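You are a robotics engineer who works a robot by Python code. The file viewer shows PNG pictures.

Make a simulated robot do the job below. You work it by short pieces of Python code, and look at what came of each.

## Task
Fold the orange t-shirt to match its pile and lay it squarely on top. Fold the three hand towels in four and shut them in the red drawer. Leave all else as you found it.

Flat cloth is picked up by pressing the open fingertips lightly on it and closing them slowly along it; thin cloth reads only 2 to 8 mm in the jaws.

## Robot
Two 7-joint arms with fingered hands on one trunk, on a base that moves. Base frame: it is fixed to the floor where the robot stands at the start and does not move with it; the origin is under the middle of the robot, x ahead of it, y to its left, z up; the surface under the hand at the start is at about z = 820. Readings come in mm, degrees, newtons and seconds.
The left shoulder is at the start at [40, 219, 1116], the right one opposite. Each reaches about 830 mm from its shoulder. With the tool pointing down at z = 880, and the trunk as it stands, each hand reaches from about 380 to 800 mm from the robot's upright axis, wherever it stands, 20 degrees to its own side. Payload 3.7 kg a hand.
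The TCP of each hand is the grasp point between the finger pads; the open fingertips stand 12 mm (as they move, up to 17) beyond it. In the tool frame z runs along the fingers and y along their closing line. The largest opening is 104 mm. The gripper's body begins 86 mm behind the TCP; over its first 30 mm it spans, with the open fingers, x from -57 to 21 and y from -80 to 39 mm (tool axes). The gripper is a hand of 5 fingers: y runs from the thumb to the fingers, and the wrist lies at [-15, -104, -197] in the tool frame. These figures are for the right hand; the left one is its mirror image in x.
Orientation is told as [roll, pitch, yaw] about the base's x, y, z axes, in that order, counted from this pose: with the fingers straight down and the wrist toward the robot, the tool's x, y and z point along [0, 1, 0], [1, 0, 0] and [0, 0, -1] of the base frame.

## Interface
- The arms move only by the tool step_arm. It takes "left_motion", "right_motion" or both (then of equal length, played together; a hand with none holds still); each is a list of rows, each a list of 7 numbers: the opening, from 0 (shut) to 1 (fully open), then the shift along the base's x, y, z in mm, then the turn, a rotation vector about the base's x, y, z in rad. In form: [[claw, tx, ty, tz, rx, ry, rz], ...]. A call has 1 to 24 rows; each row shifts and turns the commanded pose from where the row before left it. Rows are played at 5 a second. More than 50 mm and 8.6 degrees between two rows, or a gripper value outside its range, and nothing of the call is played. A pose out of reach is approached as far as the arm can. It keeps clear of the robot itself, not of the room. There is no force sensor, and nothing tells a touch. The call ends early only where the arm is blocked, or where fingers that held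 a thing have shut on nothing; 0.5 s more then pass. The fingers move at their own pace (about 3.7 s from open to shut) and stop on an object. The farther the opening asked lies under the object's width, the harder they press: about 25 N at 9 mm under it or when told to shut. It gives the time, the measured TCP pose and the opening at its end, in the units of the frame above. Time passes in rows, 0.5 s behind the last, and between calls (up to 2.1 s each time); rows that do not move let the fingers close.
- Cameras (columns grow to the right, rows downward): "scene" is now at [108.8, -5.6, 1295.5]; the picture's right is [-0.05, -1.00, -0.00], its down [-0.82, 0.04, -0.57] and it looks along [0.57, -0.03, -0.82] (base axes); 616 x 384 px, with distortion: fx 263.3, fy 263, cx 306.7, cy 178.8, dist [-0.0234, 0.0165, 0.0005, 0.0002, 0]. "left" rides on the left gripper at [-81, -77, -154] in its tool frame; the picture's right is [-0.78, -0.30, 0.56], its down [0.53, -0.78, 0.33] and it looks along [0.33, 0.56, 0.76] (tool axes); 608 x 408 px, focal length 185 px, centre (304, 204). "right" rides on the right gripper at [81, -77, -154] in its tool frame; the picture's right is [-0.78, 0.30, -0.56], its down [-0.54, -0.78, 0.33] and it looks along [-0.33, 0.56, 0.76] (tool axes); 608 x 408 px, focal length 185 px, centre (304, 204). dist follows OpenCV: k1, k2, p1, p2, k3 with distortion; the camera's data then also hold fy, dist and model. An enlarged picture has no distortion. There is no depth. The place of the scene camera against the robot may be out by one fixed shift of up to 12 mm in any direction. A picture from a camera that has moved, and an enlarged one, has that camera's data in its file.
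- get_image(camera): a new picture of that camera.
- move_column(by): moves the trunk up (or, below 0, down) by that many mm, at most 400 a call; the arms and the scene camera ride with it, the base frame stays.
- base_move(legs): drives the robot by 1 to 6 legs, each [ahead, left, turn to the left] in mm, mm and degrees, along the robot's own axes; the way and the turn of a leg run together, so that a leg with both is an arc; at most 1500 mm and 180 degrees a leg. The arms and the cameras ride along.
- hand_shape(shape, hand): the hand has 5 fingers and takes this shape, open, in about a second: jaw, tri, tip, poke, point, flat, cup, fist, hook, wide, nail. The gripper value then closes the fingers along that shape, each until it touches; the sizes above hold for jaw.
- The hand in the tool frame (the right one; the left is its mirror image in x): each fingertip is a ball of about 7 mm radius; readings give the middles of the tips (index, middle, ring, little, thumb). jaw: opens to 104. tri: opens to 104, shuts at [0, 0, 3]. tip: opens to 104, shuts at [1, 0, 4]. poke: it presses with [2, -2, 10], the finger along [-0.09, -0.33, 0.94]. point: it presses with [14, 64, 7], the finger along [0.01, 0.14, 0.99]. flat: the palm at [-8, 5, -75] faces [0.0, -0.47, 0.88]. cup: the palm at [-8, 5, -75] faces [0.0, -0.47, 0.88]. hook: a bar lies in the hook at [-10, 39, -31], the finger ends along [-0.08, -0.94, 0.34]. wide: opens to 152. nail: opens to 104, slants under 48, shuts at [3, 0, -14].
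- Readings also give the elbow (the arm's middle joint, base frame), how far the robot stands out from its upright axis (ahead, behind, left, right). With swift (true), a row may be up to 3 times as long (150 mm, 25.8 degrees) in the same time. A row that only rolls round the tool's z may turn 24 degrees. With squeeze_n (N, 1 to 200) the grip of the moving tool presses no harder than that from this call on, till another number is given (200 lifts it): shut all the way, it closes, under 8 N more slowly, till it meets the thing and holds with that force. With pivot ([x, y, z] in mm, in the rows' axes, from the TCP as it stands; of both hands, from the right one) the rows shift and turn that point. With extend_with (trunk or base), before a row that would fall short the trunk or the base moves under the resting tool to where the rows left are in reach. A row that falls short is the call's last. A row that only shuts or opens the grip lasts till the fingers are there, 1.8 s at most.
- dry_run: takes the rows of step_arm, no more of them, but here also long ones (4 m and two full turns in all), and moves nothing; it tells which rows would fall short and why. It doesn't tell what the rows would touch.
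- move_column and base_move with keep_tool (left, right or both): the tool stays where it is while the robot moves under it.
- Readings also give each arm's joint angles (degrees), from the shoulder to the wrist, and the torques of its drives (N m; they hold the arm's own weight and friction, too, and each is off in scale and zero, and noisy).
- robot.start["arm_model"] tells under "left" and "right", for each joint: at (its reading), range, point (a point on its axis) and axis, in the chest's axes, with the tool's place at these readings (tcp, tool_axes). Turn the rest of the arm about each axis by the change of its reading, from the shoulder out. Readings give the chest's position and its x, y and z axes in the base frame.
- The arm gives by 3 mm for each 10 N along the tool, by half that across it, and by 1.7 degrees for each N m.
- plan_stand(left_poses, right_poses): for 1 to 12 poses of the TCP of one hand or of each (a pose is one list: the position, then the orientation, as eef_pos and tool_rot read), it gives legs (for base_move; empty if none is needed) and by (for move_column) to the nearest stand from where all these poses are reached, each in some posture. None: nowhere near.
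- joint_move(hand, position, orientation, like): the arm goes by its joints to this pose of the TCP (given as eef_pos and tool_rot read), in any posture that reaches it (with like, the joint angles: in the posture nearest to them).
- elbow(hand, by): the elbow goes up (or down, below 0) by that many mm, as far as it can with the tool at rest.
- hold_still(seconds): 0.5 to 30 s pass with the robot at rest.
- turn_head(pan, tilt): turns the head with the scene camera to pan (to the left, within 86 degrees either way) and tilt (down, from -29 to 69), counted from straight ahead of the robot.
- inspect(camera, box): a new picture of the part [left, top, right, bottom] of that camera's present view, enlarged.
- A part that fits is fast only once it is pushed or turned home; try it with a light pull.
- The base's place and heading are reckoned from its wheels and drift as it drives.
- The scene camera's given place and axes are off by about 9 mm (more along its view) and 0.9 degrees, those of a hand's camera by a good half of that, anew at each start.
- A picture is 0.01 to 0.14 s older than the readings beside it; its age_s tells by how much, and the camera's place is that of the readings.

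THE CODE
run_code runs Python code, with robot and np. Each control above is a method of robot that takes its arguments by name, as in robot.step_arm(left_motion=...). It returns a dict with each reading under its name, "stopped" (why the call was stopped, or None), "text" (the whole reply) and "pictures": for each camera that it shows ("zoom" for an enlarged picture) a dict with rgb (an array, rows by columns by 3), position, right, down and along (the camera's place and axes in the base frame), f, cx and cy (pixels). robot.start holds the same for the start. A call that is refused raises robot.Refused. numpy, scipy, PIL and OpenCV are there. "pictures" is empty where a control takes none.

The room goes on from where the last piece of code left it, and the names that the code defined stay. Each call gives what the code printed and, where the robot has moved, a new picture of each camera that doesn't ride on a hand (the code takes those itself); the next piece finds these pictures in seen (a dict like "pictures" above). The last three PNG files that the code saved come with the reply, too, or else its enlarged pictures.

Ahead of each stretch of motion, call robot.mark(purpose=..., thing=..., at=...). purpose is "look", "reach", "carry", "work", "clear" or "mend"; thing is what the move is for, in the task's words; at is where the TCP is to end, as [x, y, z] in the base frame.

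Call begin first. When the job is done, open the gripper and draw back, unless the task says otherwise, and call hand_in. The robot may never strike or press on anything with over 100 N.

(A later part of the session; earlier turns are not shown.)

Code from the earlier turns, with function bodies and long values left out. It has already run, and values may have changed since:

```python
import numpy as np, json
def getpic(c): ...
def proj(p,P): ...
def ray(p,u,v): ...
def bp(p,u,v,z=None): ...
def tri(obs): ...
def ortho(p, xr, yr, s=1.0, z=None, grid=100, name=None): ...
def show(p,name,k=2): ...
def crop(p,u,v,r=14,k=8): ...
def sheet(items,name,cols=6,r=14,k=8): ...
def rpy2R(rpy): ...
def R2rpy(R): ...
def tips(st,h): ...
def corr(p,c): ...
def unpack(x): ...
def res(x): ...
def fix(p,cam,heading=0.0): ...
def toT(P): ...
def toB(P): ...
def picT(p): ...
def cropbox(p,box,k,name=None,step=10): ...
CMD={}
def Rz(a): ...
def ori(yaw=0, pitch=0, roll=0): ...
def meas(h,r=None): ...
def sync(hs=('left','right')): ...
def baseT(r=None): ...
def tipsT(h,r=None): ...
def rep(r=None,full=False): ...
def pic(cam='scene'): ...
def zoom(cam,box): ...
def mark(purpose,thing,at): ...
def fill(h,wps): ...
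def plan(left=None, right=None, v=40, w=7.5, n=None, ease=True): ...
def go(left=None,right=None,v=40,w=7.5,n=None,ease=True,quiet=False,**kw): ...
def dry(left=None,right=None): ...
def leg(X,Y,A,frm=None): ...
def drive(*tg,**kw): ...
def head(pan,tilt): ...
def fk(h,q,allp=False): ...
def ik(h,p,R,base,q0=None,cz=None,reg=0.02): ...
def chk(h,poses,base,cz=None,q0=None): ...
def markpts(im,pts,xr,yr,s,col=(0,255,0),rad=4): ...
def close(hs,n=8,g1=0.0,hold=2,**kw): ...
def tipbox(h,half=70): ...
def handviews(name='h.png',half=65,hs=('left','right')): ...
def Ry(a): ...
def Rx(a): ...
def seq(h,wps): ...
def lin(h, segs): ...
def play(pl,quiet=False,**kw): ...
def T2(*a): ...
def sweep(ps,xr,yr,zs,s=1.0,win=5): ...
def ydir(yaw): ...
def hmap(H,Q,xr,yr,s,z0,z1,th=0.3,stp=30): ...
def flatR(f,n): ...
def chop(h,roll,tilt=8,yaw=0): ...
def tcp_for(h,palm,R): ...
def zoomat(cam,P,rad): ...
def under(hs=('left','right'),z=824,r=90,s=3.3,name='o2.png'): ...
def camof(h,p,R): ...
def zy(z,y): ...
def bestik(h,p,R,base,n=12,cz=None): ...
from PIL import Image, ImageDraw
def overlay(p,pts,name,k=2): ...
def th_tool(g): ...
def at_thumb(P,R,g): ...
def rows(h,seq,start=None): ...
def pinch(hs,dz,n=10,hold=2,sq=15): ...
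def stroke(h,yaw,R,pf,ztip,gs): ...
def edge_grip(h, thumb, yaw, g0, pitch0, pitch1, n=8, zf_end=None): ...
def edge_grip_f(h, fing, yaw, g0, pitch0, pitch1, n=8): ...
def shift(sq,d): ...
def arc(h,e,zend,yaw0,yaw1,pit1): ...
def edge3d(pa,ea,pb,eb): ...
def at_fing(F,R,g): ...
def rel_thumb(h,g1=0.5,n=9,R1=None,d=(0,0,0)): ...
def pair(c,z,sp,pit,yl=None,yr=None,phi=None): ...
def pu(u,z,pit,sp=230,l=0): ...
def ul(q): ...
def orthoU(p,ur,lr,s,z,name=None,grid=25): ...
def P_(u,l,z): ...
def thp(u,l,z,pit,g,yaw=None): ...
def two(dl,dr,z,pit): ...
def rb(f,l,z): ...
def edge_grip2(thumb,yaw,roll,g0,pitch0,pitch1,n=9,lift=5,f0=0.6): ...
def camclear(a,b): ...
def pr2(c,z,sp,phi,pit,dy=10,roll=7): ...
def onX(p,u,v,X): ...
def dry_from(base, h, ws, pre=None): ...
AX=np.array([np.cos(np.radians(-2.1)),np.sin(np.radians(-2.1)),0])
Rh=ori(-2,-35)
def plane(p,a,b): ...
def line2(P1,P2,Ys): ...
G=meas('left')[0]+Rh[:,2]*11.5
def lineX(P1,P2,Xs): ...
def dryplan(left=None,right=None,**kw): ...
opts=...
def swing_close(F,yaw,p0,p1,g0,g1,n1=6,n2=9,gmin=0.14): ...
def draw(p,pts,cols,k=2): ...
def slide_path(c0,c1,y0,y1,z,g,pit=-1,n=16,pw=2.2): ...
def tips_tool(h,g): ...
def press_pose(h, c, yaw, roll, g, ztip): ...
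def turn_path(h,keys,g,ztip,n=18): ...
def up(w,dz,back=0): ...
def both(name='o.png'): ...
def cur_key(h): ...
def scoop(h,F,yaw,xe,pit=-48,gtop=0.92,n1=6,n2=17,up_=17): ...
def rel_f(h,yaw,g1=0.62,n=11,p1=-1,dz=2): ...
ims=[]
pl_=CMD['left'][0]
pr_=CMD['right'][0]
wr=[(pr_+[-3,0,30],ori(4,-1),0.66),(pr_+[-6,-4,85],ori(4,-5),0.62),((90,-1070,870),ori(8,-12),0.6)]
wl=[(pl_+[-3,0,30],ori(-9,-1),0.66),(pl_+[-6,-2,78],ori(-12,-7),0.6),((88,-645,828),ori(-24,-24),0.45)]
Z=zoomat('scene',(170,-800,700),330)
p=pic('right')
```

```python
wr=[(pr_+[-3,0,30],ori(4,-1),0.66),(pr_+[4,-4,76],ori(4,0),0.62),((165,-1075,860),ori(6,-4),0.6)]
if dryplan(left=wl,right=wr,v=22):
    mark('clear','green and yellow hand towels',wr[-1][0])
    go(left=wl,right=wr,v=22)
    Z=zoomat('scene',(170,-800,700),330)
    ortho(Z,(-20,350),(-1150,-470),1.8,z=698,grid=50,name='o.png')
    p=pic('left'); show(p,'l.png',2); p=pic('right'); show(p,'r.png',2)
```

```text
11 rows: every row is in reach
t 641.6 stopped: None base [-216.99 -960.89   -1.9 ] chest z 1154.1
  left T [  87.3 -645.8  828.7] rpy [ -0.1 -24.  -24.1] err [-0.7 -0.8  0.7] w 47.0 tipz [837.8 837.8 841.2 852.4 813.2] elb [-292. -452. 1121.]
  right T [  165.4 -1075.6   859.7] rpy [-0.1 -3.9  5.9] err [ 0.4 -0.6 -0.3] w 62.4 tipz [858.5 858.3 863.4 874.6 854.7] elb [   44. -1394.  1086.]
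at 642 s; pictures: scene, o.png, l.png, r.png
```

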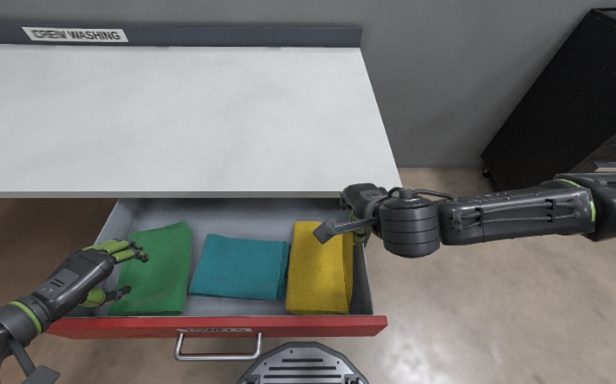

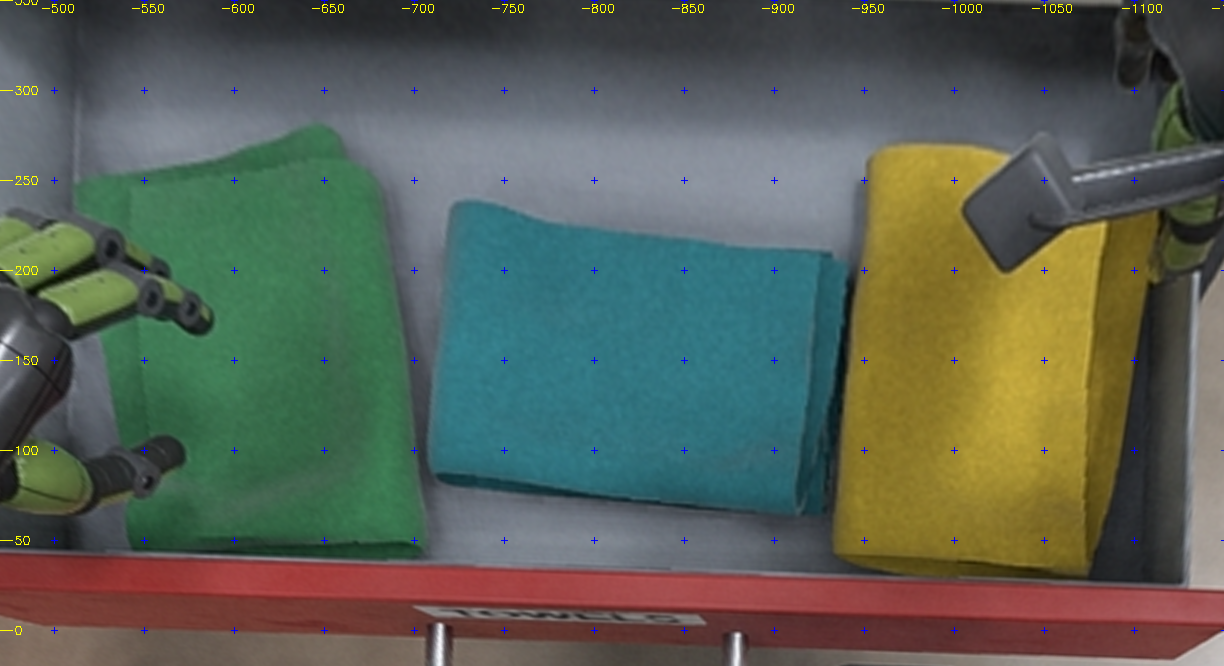

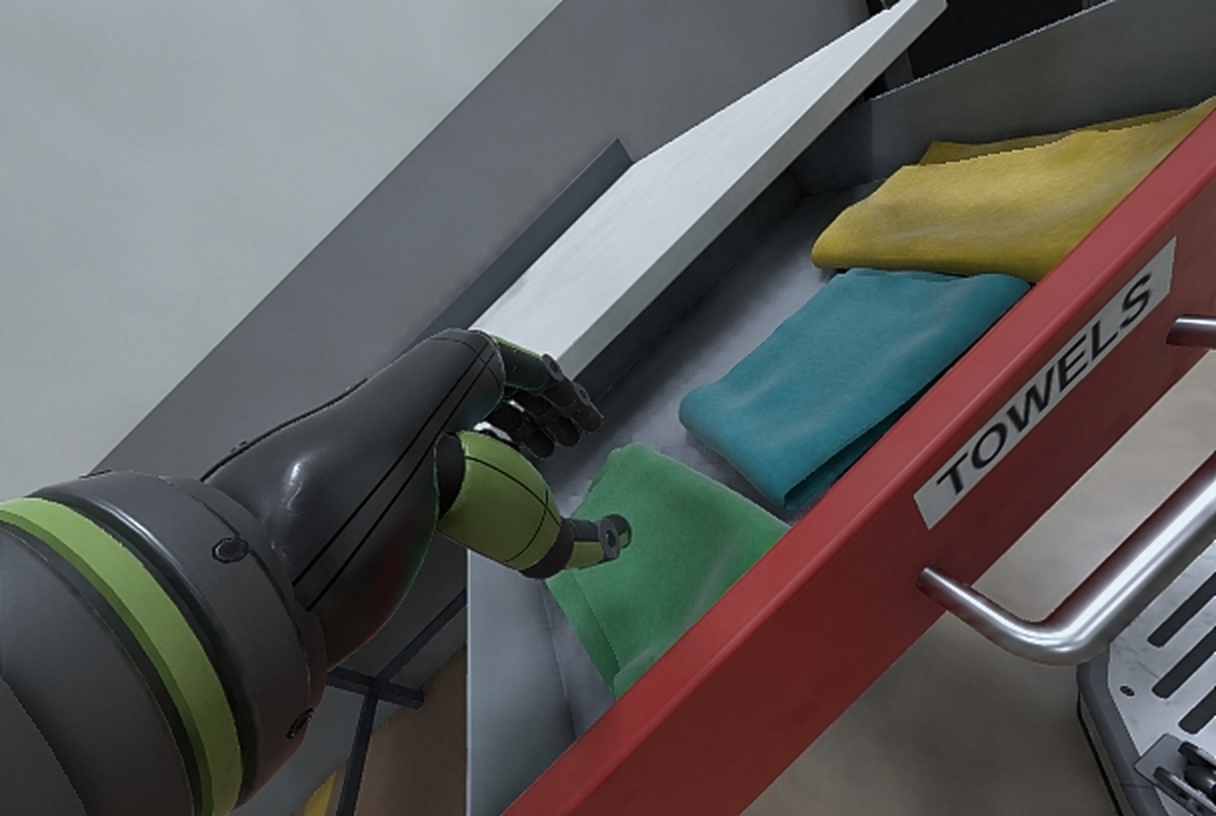

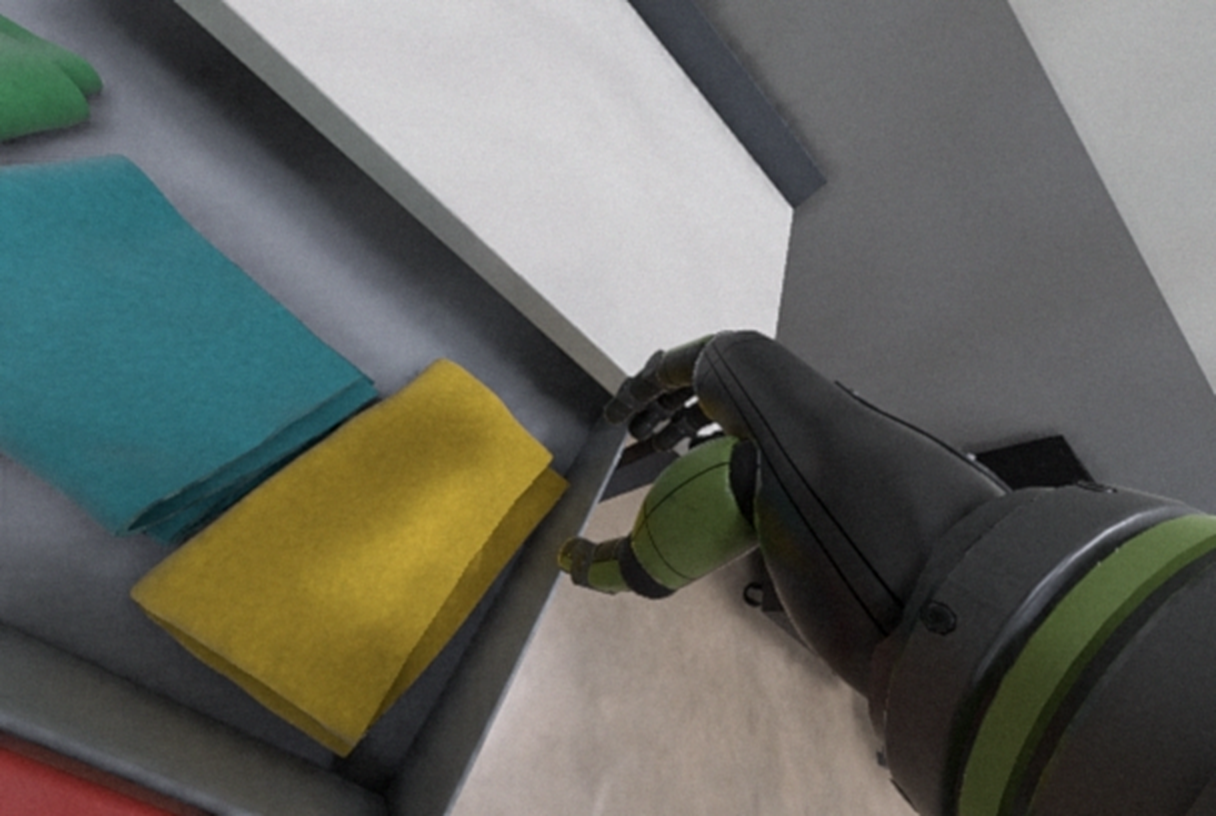

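```python
Z=zoomat('scene',(140,-620,700),140); show(Z,'z1.png',2)
Z=zoomat('scene',(140,-1010,700),140); show(Z,'z2.png',2)
Z=zoomat('left',(130,-640,700),140); show(Z,'z3.png',2)
print(G,AX,opts['yawed'])
Go=G-AX*299
tz=Rh[:,2]
wl=[((55,-720,832),ori(-30,-36),0.38),((-38,-785,825),ori(-17,-45),0.32),((-60,-795,762),ori(-2,-38),0.3),(Go-tz*22,Rh,0.3),(Go,Rh,0.3)]
dryplan(left=wl,v=30)
```

```text
[ 257.09 -806.34  714.58] [ 1.   -0.04  0.  ] [((-58, -795, 760), array([[ 0.03,  0.79,  0.62],
       [ 1.  , -0.03, -0.02],
       [ 0.  ,  0.62, -0.79]]), 0.35), ((-42, -790, 825), array([[ 0.29,  0.68,  0.68],
       [ 0.96, -0.21, -0.21],
       [ 0.  ,  0.71, -0.71]]), 0.38), ((80, -788, 835), array([[ 0.6 ,  0.59,  0.53],
       [ 0.8 , -0.45, -0.4 ],
       [ 0.  ,  0.67, -0.74]]), 0.45), ((220, -786, 865), array([[ 0.53,  0.72,  0.45],
       [ 0.85, -0.45, -0.28],
       [-0.  ,  0.53, -0.85]]), 0.5), ((330, -786, 892), array([[ 0.24,  0.92,  0.3 ],
       [ 0.97, -0.23, -0.07],
       [ 0.  ,  0.31, -0.95]]), 0.55), (array([ 378.22, -784.72,  876.87]), array([[ 0.03,  0.99,  0.14],
       [ 1.  , -0.03, -0.  ],
       [ 0.  ,  0.14, -0.99]]), 0.55)]
12 rows: every row is in reach
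at 642 s; pictures: scene, z1.png, z2.png, z3.png
```

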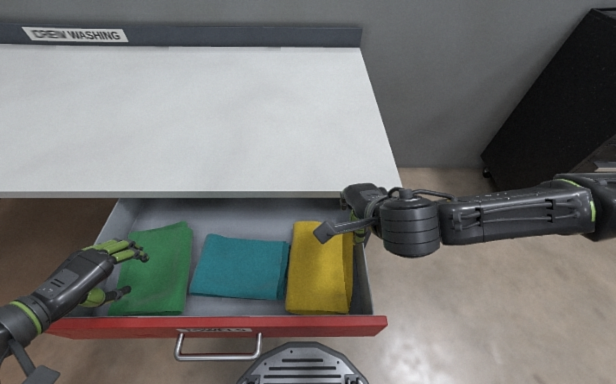

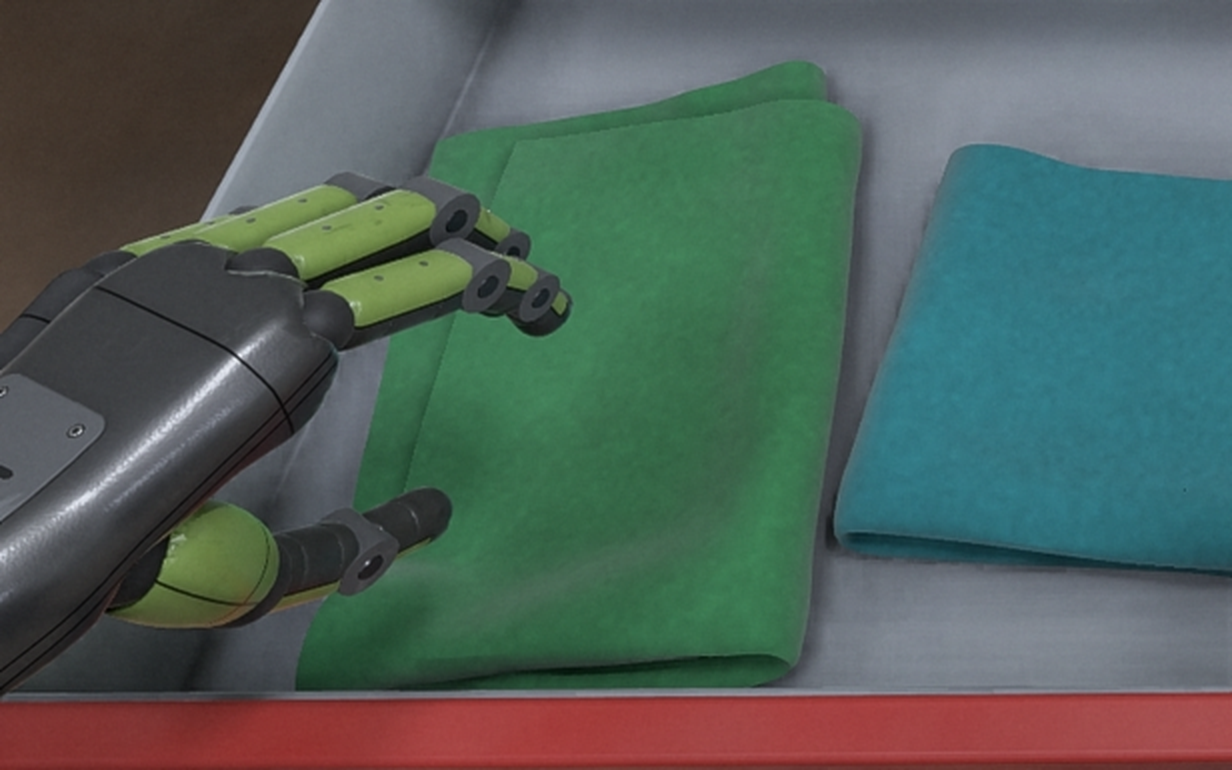

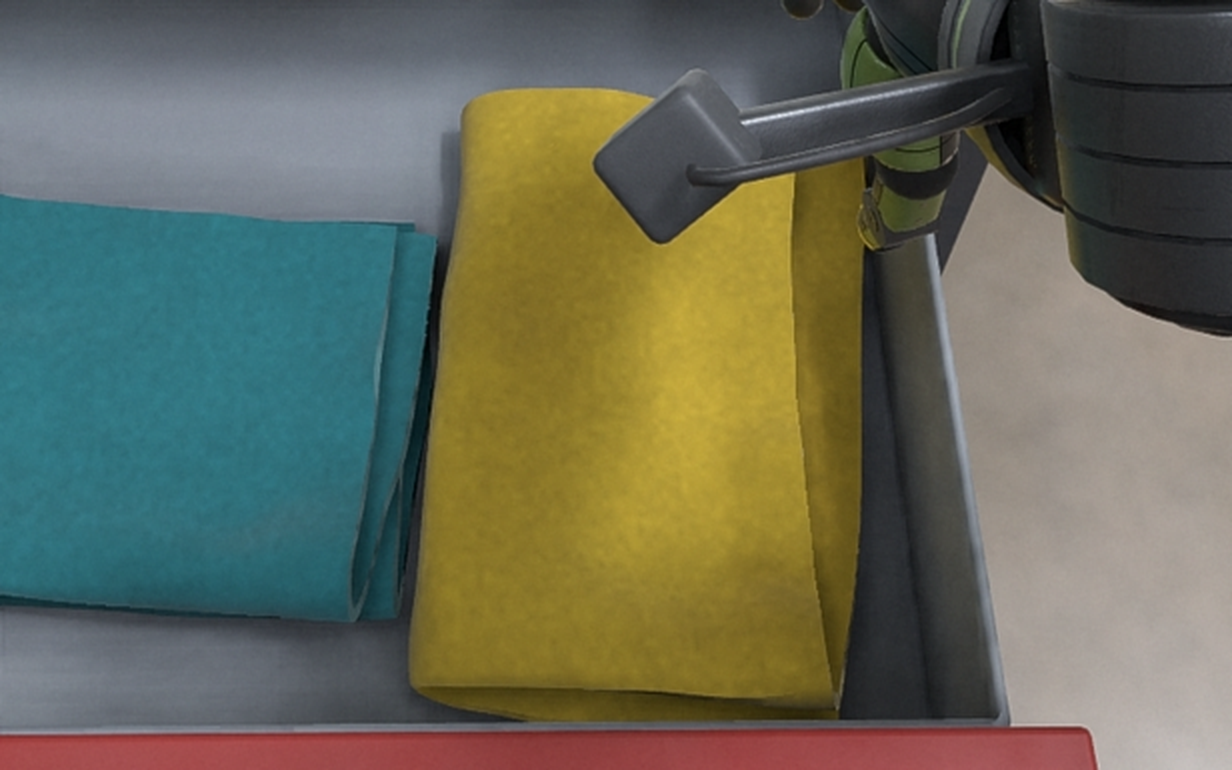

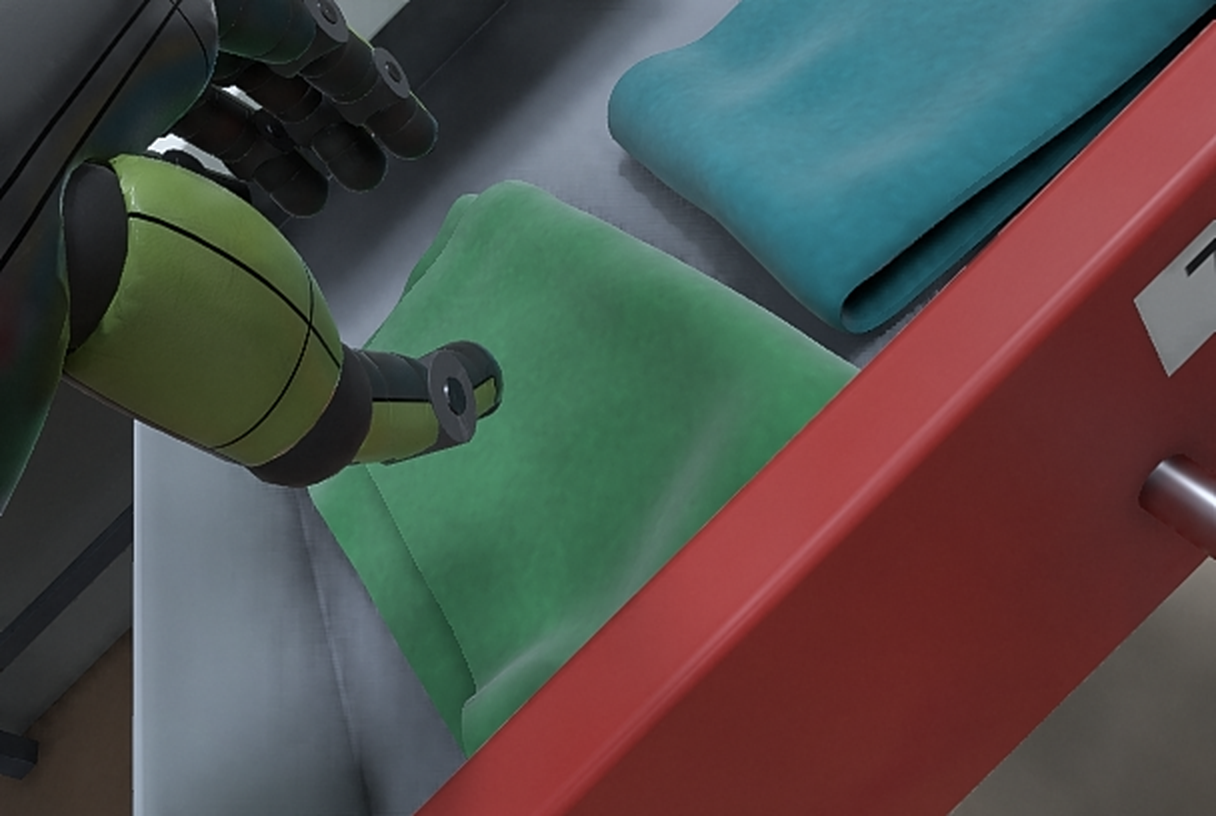

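```python
Go=G-AX*297
wl=[((55,-720,832),ori(-30,-36),0.38),((-38,-785,825),ori(-17,-45),0.32),((-60,-795,762),ori(-2,-38),0.3),(Go-tz*22,Rh,0.3)]
mark('reach','red drawer',Go)
go(left=wl,v=30)
Zc=zoom('left',tipbox('left',60)); show(Zc,'z1.png',2)
Z=zoomat('scene',(-40,-795,722),110); show(Z,'z2.png',2)
```

```text
t 644.8 stopped: None base [-216.99 -960.89   -1.9 ] chest z 1154.3
  left T [ -52.9 -795.6  733.2] rpy [ -0.  -35.2  -1.8] err [-0.6 -0.6  0.6] w 32.2 tipz [743.7 743.3 746.7 757.5 716.7] elb [-163. -513.  935.]
  right T [  165.2 -1076.1   859.3] rpy [ 0.  -3.9  5.9] err [ 0.2 -1.1 -0.7] w 62.3 tipz [858.1 857.9 863.  874.  854.3] elb [   44. -1394.  1086.]
at 645 s; pictures: scene, z1.png, z2.png
```

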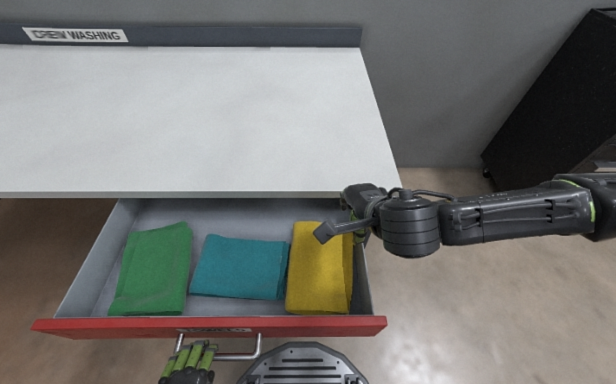

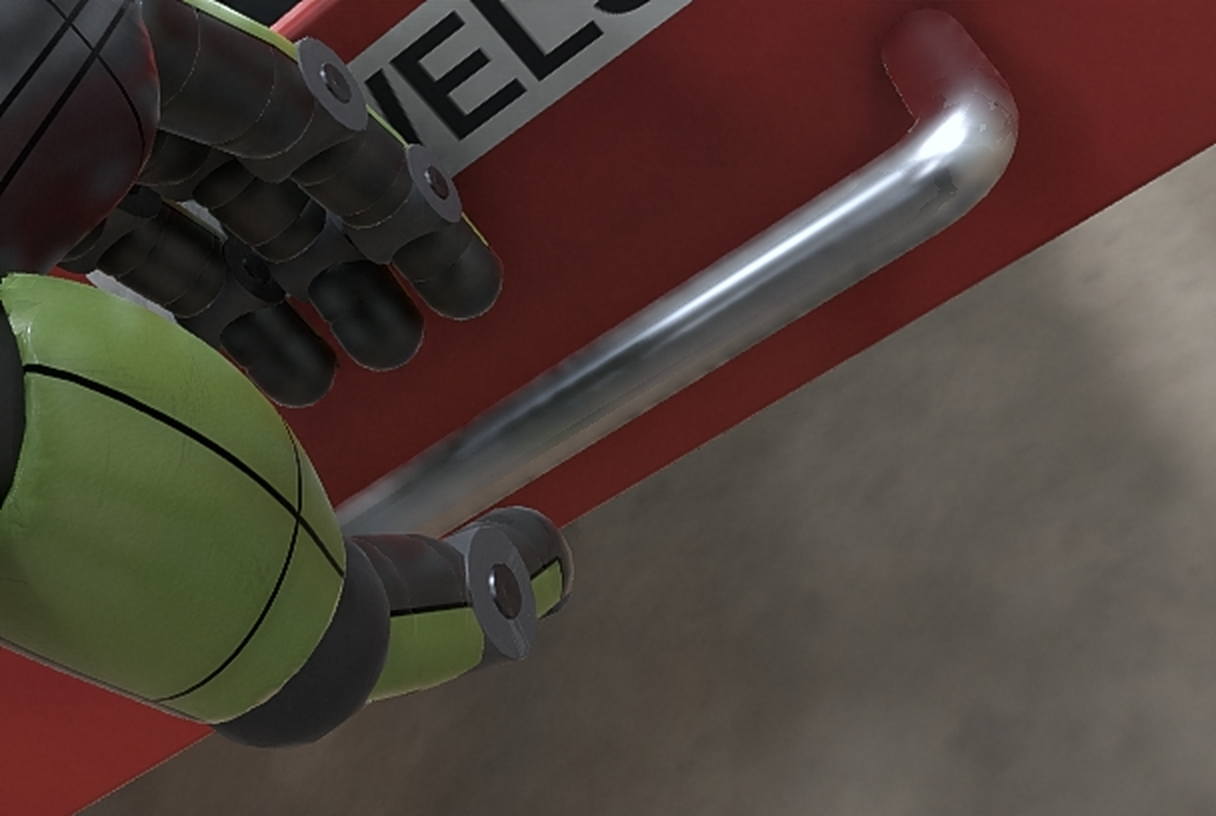

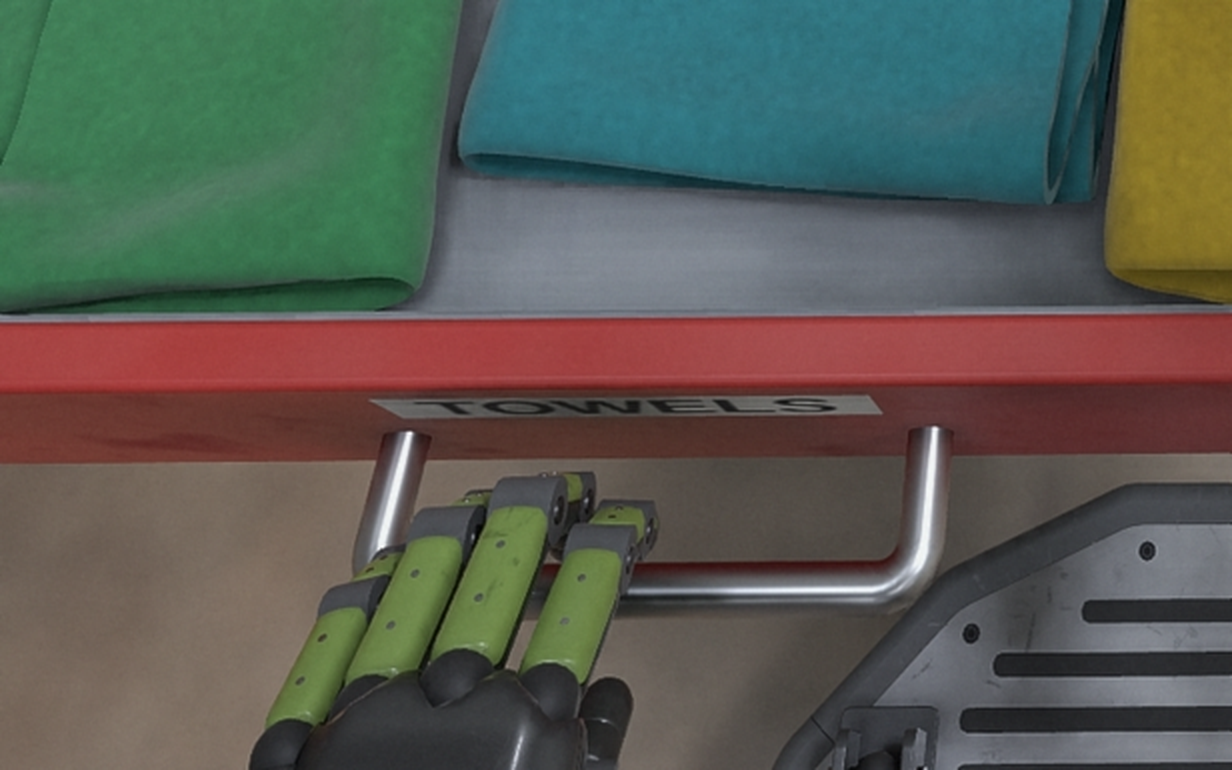

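```python
s_=lin('left',[(Go,Rh,0.3,3),(Go,Rh,0,1)])
play({'left':s_},squeeze_n=25); rep(full=True)
Z=zoomat('scene',(140,-620,700),140); show(Z,'z1.png',2)
Zc=zoom('left',tipbox('left',60)); show(Zc,'z2.png',2)
dryplan(left=[(G,Rh,0)],v=25)
```

```text
t 647.6 stopped: None base [-216.89 -960.92   -1.9 ] chest z 1154.4
  left T [ -39.  -794.3  714.7] rpy [  0.7 -35.1  -2.2] err [0.8 1.1 0.1] w 3.4 tipz [715.5 717.1 720.7 728.6 706.4] elb [-158. -516.  931.]
  right T [  165.8 -1075.8   859.1] rpy [ 0.  -3.9  5.9] err [ 0.8 -0.8 -0.9] w 62.3 tipz [857.9 857.7 862.8 873.8 854.1] elb [   44. -1394.  1086.]
t 647.6 stopped: None base [-216.89 -960.92   -1.9 ] chest z 1154.4
  left T [ -39.  -794.3  714.7] rpy [  0.7 -35.1  -2.2] err [0.8 1.1 0.1] w 3.4 tipz [715.5 717.1 720.7 728.6 706.4] elb [-158. -516.  931.]
    q [1.6, 48.7, -106.3, 118.4, -79.3, -97.5, 112.3] tq [-1.99, 3.68, -1.21, 5.31, -1.4, -0.04, 0.28] tips [[-12.4, 7.1, 3.8], [10.7, 7.9, 2.7], [27.2, 10.2, 0.2], [42.5, 5.9, -12.3], [-1.7, -10.0, 3.1]]
  right T [  165.8 -1075.8   859.1] rpy [ 0.  -3.9  5.9] err [ 0.8 -0.8 -0.9] w 62.3 tipz [857.9 857.7 862.8 873.8 854.1] elb [   44. -1394.  1086.]
    q [74.3, 44.1, -99.6, 136.4, 26.0, -83.5, 91.1] tq [11.92, 1.17, 4.57, 2.26, -0.72, -0.03, 0.06] tips [[6.4, 38.6, 3.8], [-11.7, 39.3, 4.1], [-27.1, 39.4, -1.0], [-42.9, 42.1, -11.9], [0.1, -39.4, 2.3]]
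13 rows: every row is in reach
at 648 s; pictures: scene, z1.png, z2.png
```

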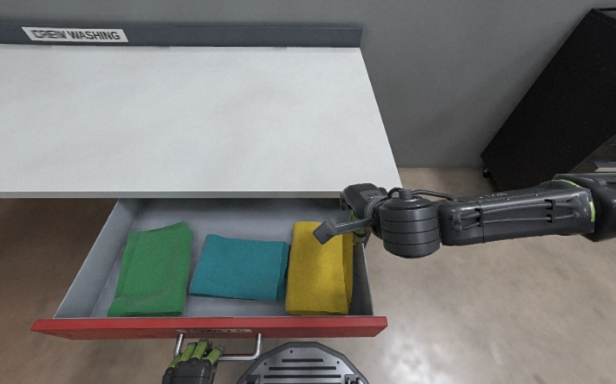

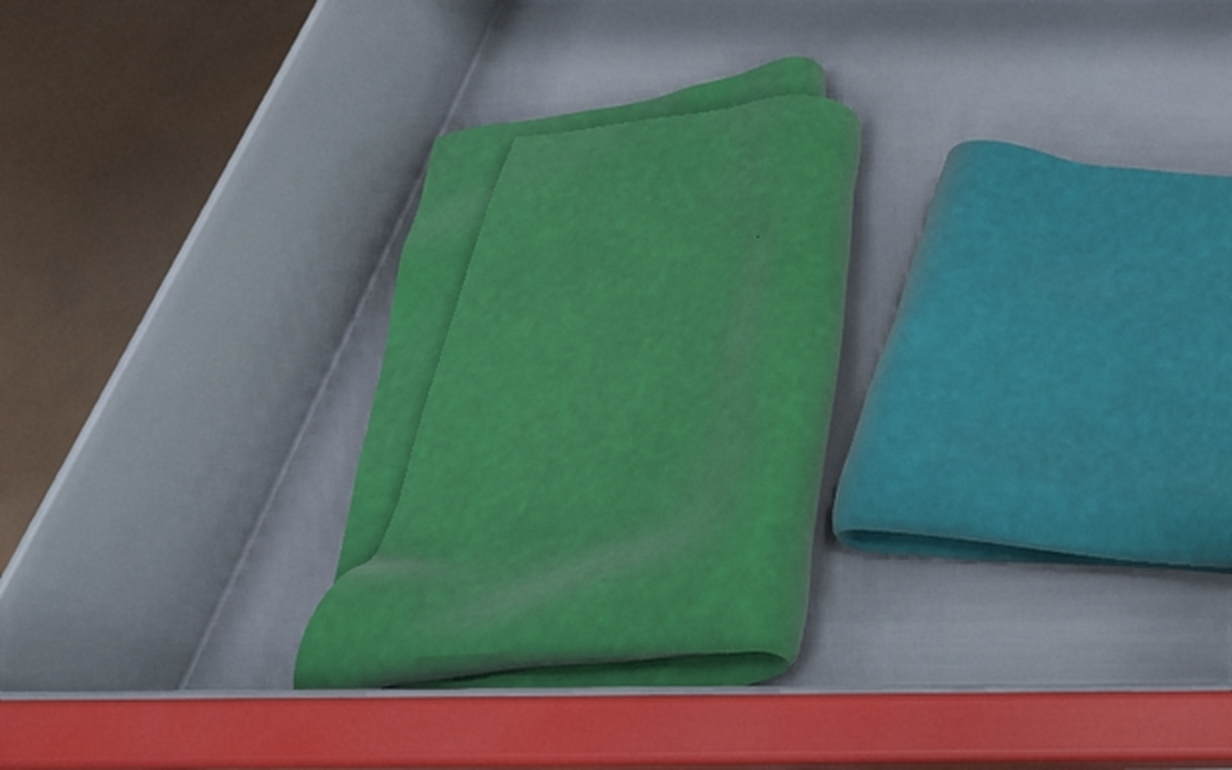

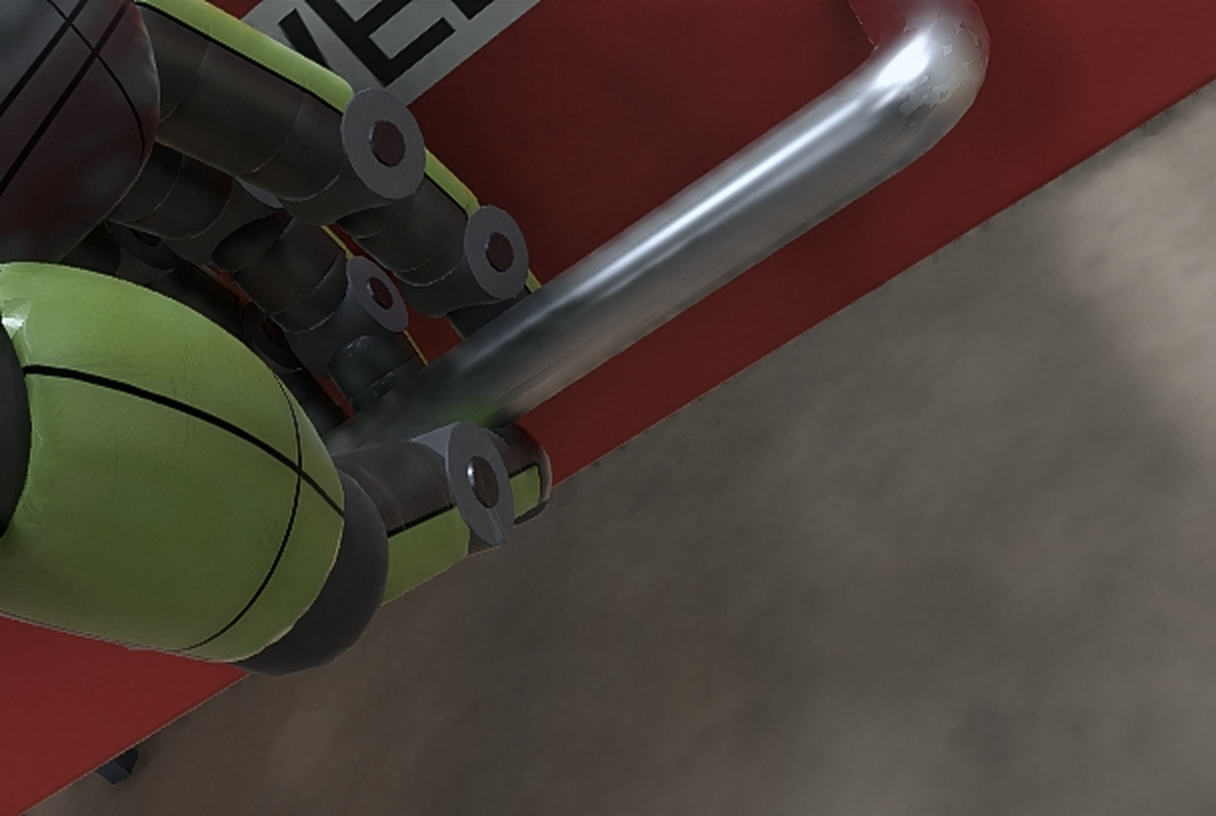

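```python
N=20; t_=np.linspace(0,1,N+1)[1:]; s=0.5-0.5*np.cos(np.pi*t_); s=0.8*s+0.2*t_
Ge=G-AX*6
mark('work','red drawer',G)
play({'left':[(Go+(Ge-Go)*a,Rh,0) for a in s]}); rep(full=True)
Z=zoomat('scene',(280,-800,750),200); show(Z,'z1.png',2)
p=pic('right'); show(p,'r.png',2)
p=pic('left'); show(p,'l.png',2)
```

```text
t 652.1 stopped: None base [-216.99 -960.89   -1.9 ] chest z 1154.7
  left T [ 247.9 -807.1  713. ] rpy [  1.4 -34.9  -3.3] err [-3.2 -1.  -1.6] w 2.8 tipz [713.9 714.4 719.2 727.1 704.3] elb [ -35. -538.  950.]
  right T [  165.9 -1076.2   858.9] rpy [ 0.  -3.9  5.9] err [ 0.9 -1.2 -1.1] w 62.3 tipz [857.7 857.5 862.6 873.6 853.9] elb [   44. -1394.  1086.]
t 652.1 stopped: None base [-216.99 -960.89   -1.9 ] chest z 1154.7
  left T [ 247.9 -807.1  713. ] rpy [  1.4 -34.9  -3.3] err [-3.2 -1.  -1.6] w 2.8 tipz [713.9 714.4 719.2 727.1 704.3] elb [ -35. -538.  950.]
    q [31.0, 44.5, -87.9, 104.9, -43.9, -66.6, 107.7] tq [12.05, 3.51, 6.59, 3.17, -1.56, -0.67, 0.56] tips [[-2.0, 6.0, 3.0], [11.1, 6.9, 3.4], [26.5, 9.1, -0.6], [43.4, 6.3, -11.8], [0.2, -10.8, 3.1]]
  right T [  165.9 -1076.2   858.9] rpy [ 0.  -3.9  5.9] err [ 0.9 -1.2 -1.1] w 62.3 tipz [857.7 857.5 862.6 873.6 853.9] elb [   44. -1394.  1086.]
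    q [74.2, 44.1, -99.7, 136.3, 26.0, -83.4, 91.1] tq [11.96, 1.03, 4.61, 2.28, -0.71, -0.02, 0.01] tips [[6.4, 38.6, 3.8], [-11.7, 39.3, 4.1], [-27.1, 39.4, -1.0], [-42.9, 42.1, -11.9], [0.1, -39.4, 2.3]]
at 652 s; pictures: scene, z1.png, r.png, l.png
```

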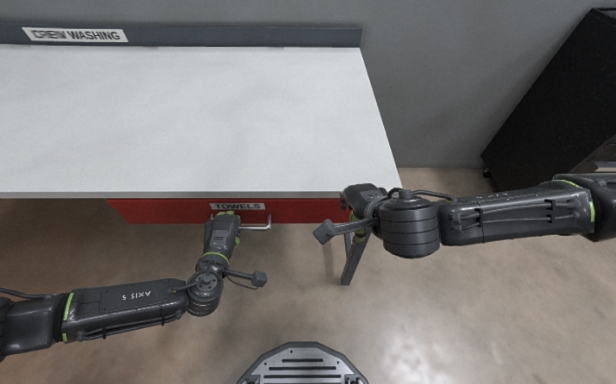

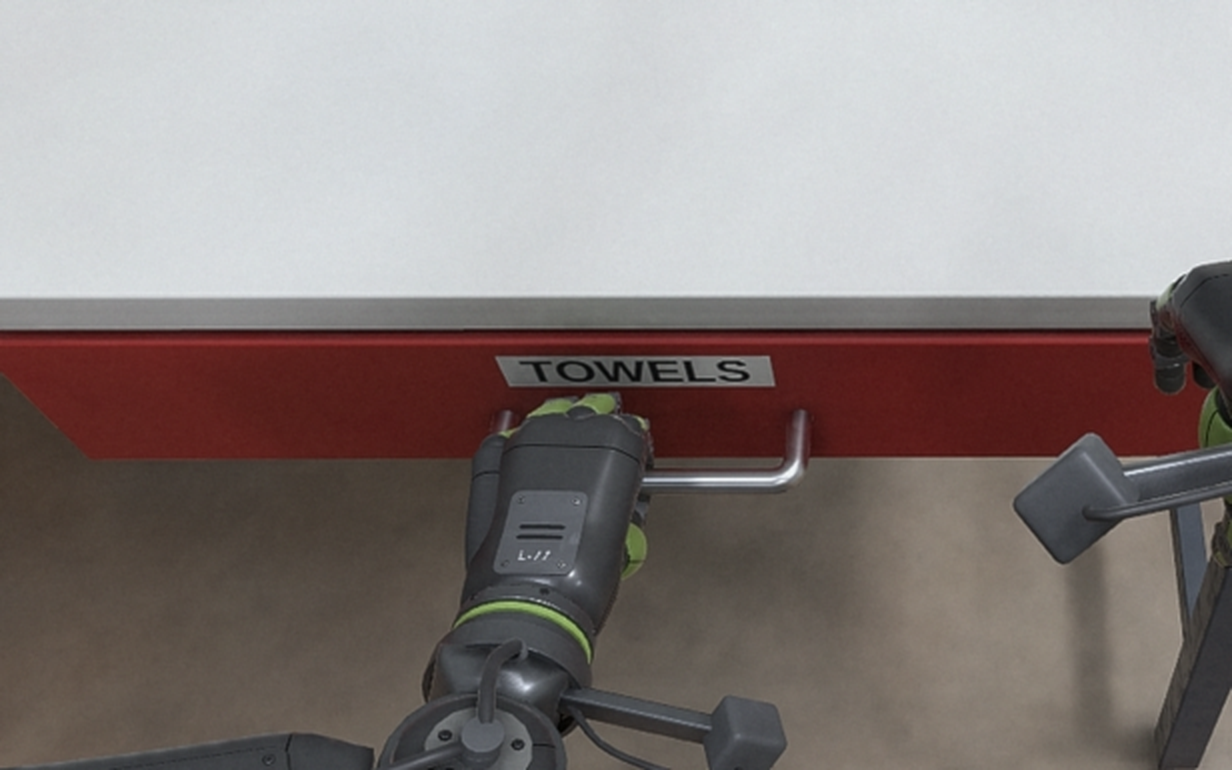

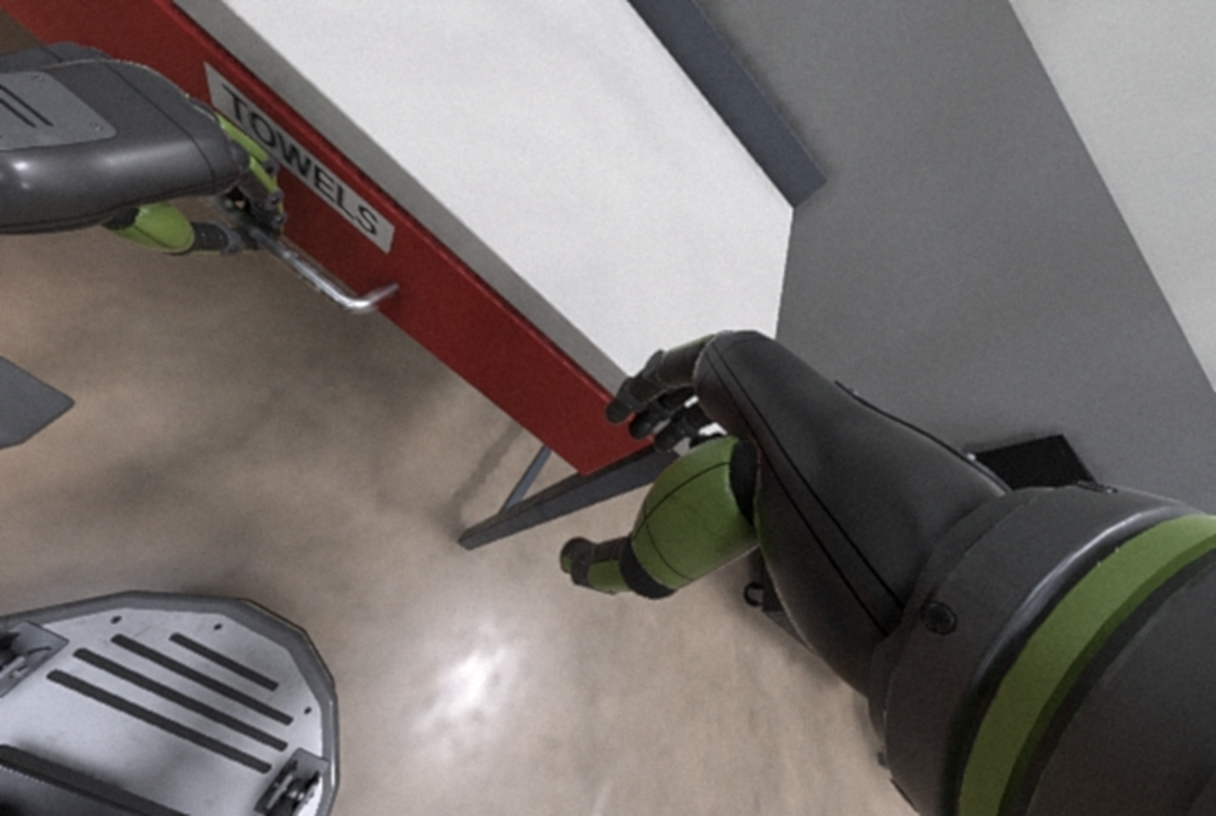

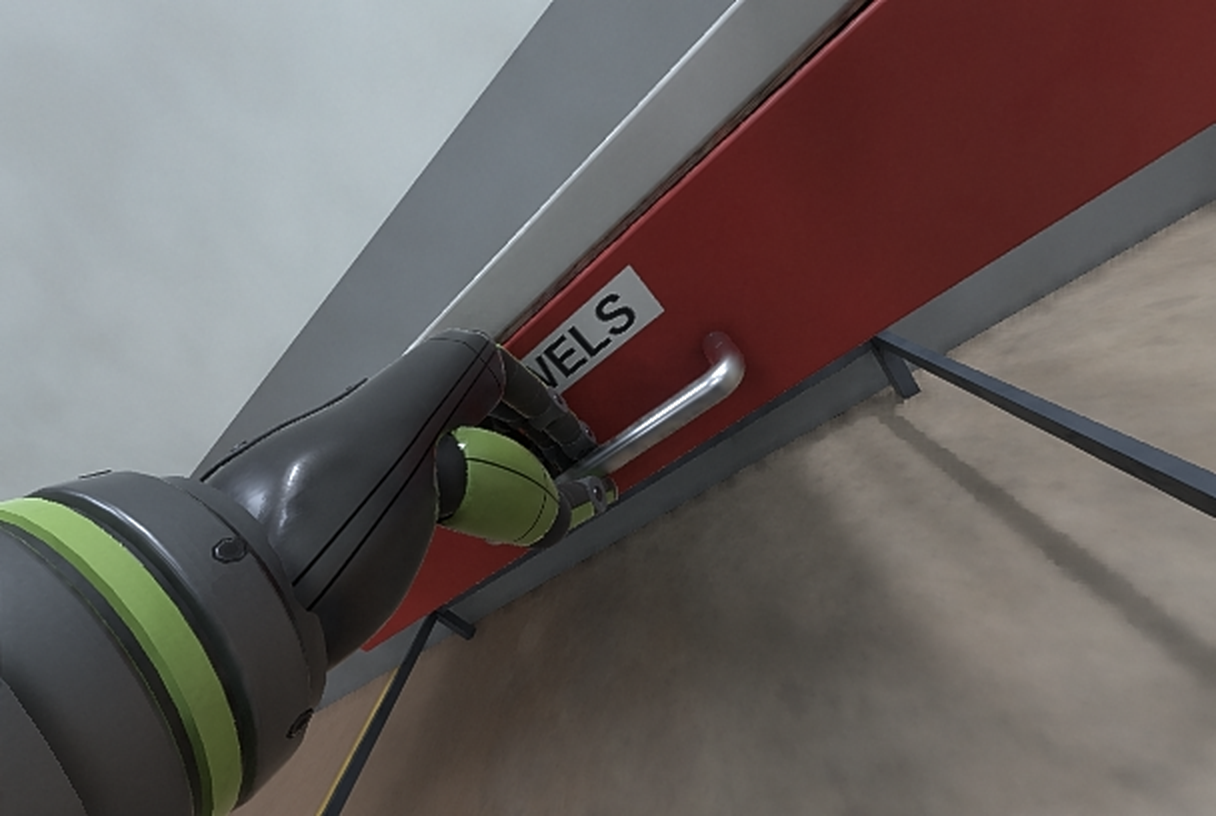

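```python
play({'left':lin('left',[(G+AX*7,Rh,0,4)])}); rep(full=True)
Z=zoomat('scene',(280,-800,750),200); show(Z,'z1.png',2)
```

```text
t 653.4 stopped: None base [-216.99 -960.89   -1.9 ] chest z 1154.6
  left T [ 260.2 -807.8  712.9] rpy [  1.5 -34.9  -3.4] err [-3.9 -1.2 -1.7] w 2.8 tipz [713.8 714.4 718.1 726.8 705.9] elb [ -27. -541.  952.]
  right T [  165.5 -1076.2   859. ] rpy [ 0.  -3.9  5.9] err [ 0.5 -1.2 -1. ] w 62.3 tipz [857.8 857.6 862.7 873.7 854. ] elb [   44. -1394.  1086.]
t 653.4 stopped: None base [-216.99 -960.89   -1.9 ] chest z 1154.6
  left T [ 260.2 -807.8  712.9] rpy [  1.5 -34.9  -3.4] err [-3.9 -1.2 -1.7] w 2.8 tipz [713.8 714.4 718.1 726.8 705.9] elb [ -27. -541.  952.]
    q [33.1, 43.8, -88.7, 103.2, -42.5, -65.6, 108.0] tq [12.31, 4.69, 6.66, 2.79, -1.56, -0.81, 0.6] tips [[-2.0, 6.0, 3.0], [11.2, 5.9, 2.6], [27.2, 8.4, 0.2], [44.1, 5.8, -11.8], [0.7, -9.7, 1.8]]
  right T [  165.5 -1076.2   859. ] rpy [ 0.  -3.9  5.9] err [ 0.5 -1.2 -1. ] w 62.3 tipz [857.8 857.6 862.7 873.7 854. ] elb [   44. -1394.  1086.]
    q [74.2, 44.1, -99.7, 136.4, 26.0, -83.5, 91.1] tq [11.68, 1.09, 4.41, 2.6, -0.72, -0.06, 0.04] tips [[6.4, 38.6, 3.8], [-11.7, 39.3, 4.1], [-27.1, 39.4, -1.0], [-42.9, 42.1, -11.9], [0.1, -39.4, 2.3]]
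at 653 s; pictures: scene, z1.png
```

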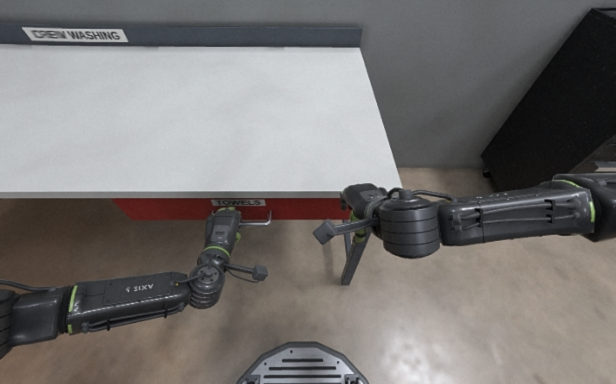

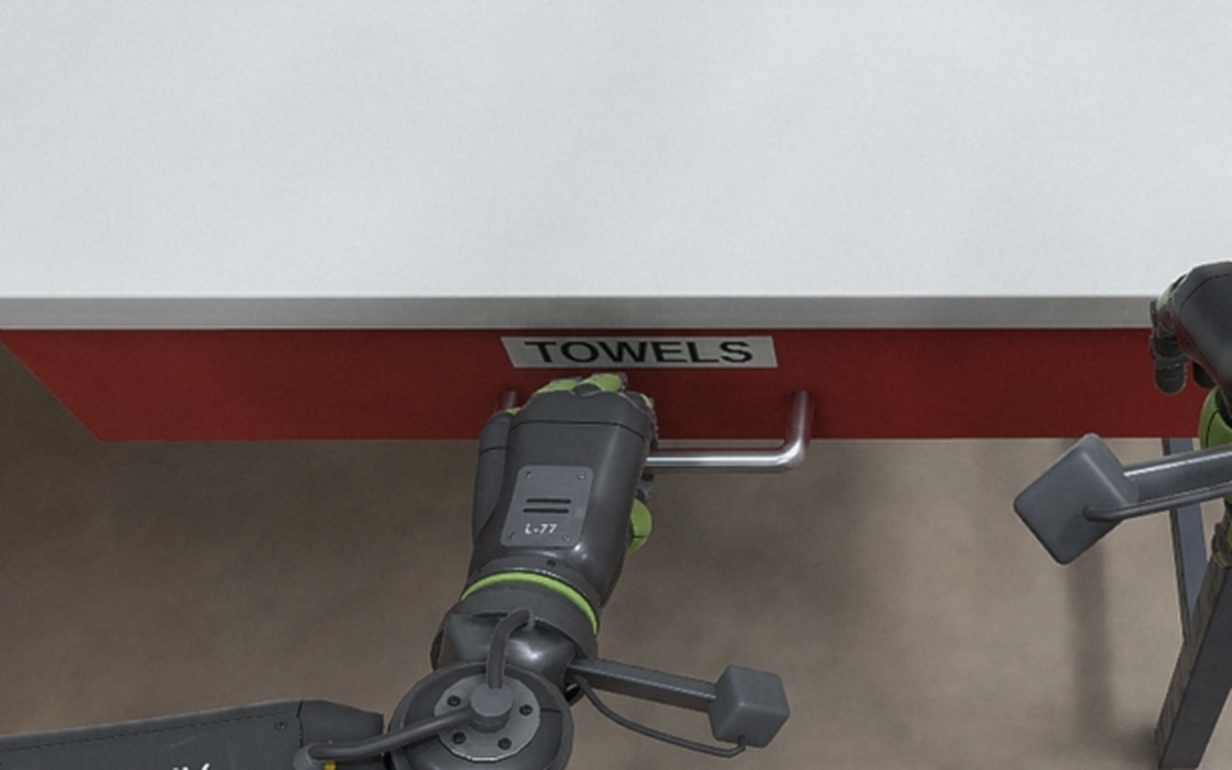

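```python
Z0=Z
play({'left':lin('left',[(G+AX*11.5,Rh,0,2)])})
Z=zoomat('scene',(280,-800,750),200); show(Z,'z1.png',2)
def edge_row(Z):
    a=Z['rgb'].astype(float); red=(a[...,0]-a[...,1])[:,80:200].mean(1); i=np.argmin(np.diff(red)[190:240])+190
    w=-np.diff(red)[i-2:i+3]; return (w*np.arange(i-2,i+3)).sum()/w.sum()
print(edge_row(Z0),edge_row(Z))
```

```text
t 654.1 stopped: None base [-217.09 -960.87   -1.9 ] chest z 1154.5
  left T [ 261.1 -807.8  712.8] rpy [  1.5 -34.8  -3.3] err [-7.5 -1.1 -1.8] w 3.4 tipz [712.7 714.3 718.2 727.  705.1] elb [ -26. -543.  952.]
  right T [  164.8 -1076.2   859.3] rpy [ 0.  -3.9  5.9] err [-0.2 -1.2 -0.7] w 62.3 tipz [858.1 857.9 863.  874.  854.3] elb [   44. -1394.  1086.]
219.2245109918643 218.85973233948837
at 654 s; pictures: scene, z1.png
```

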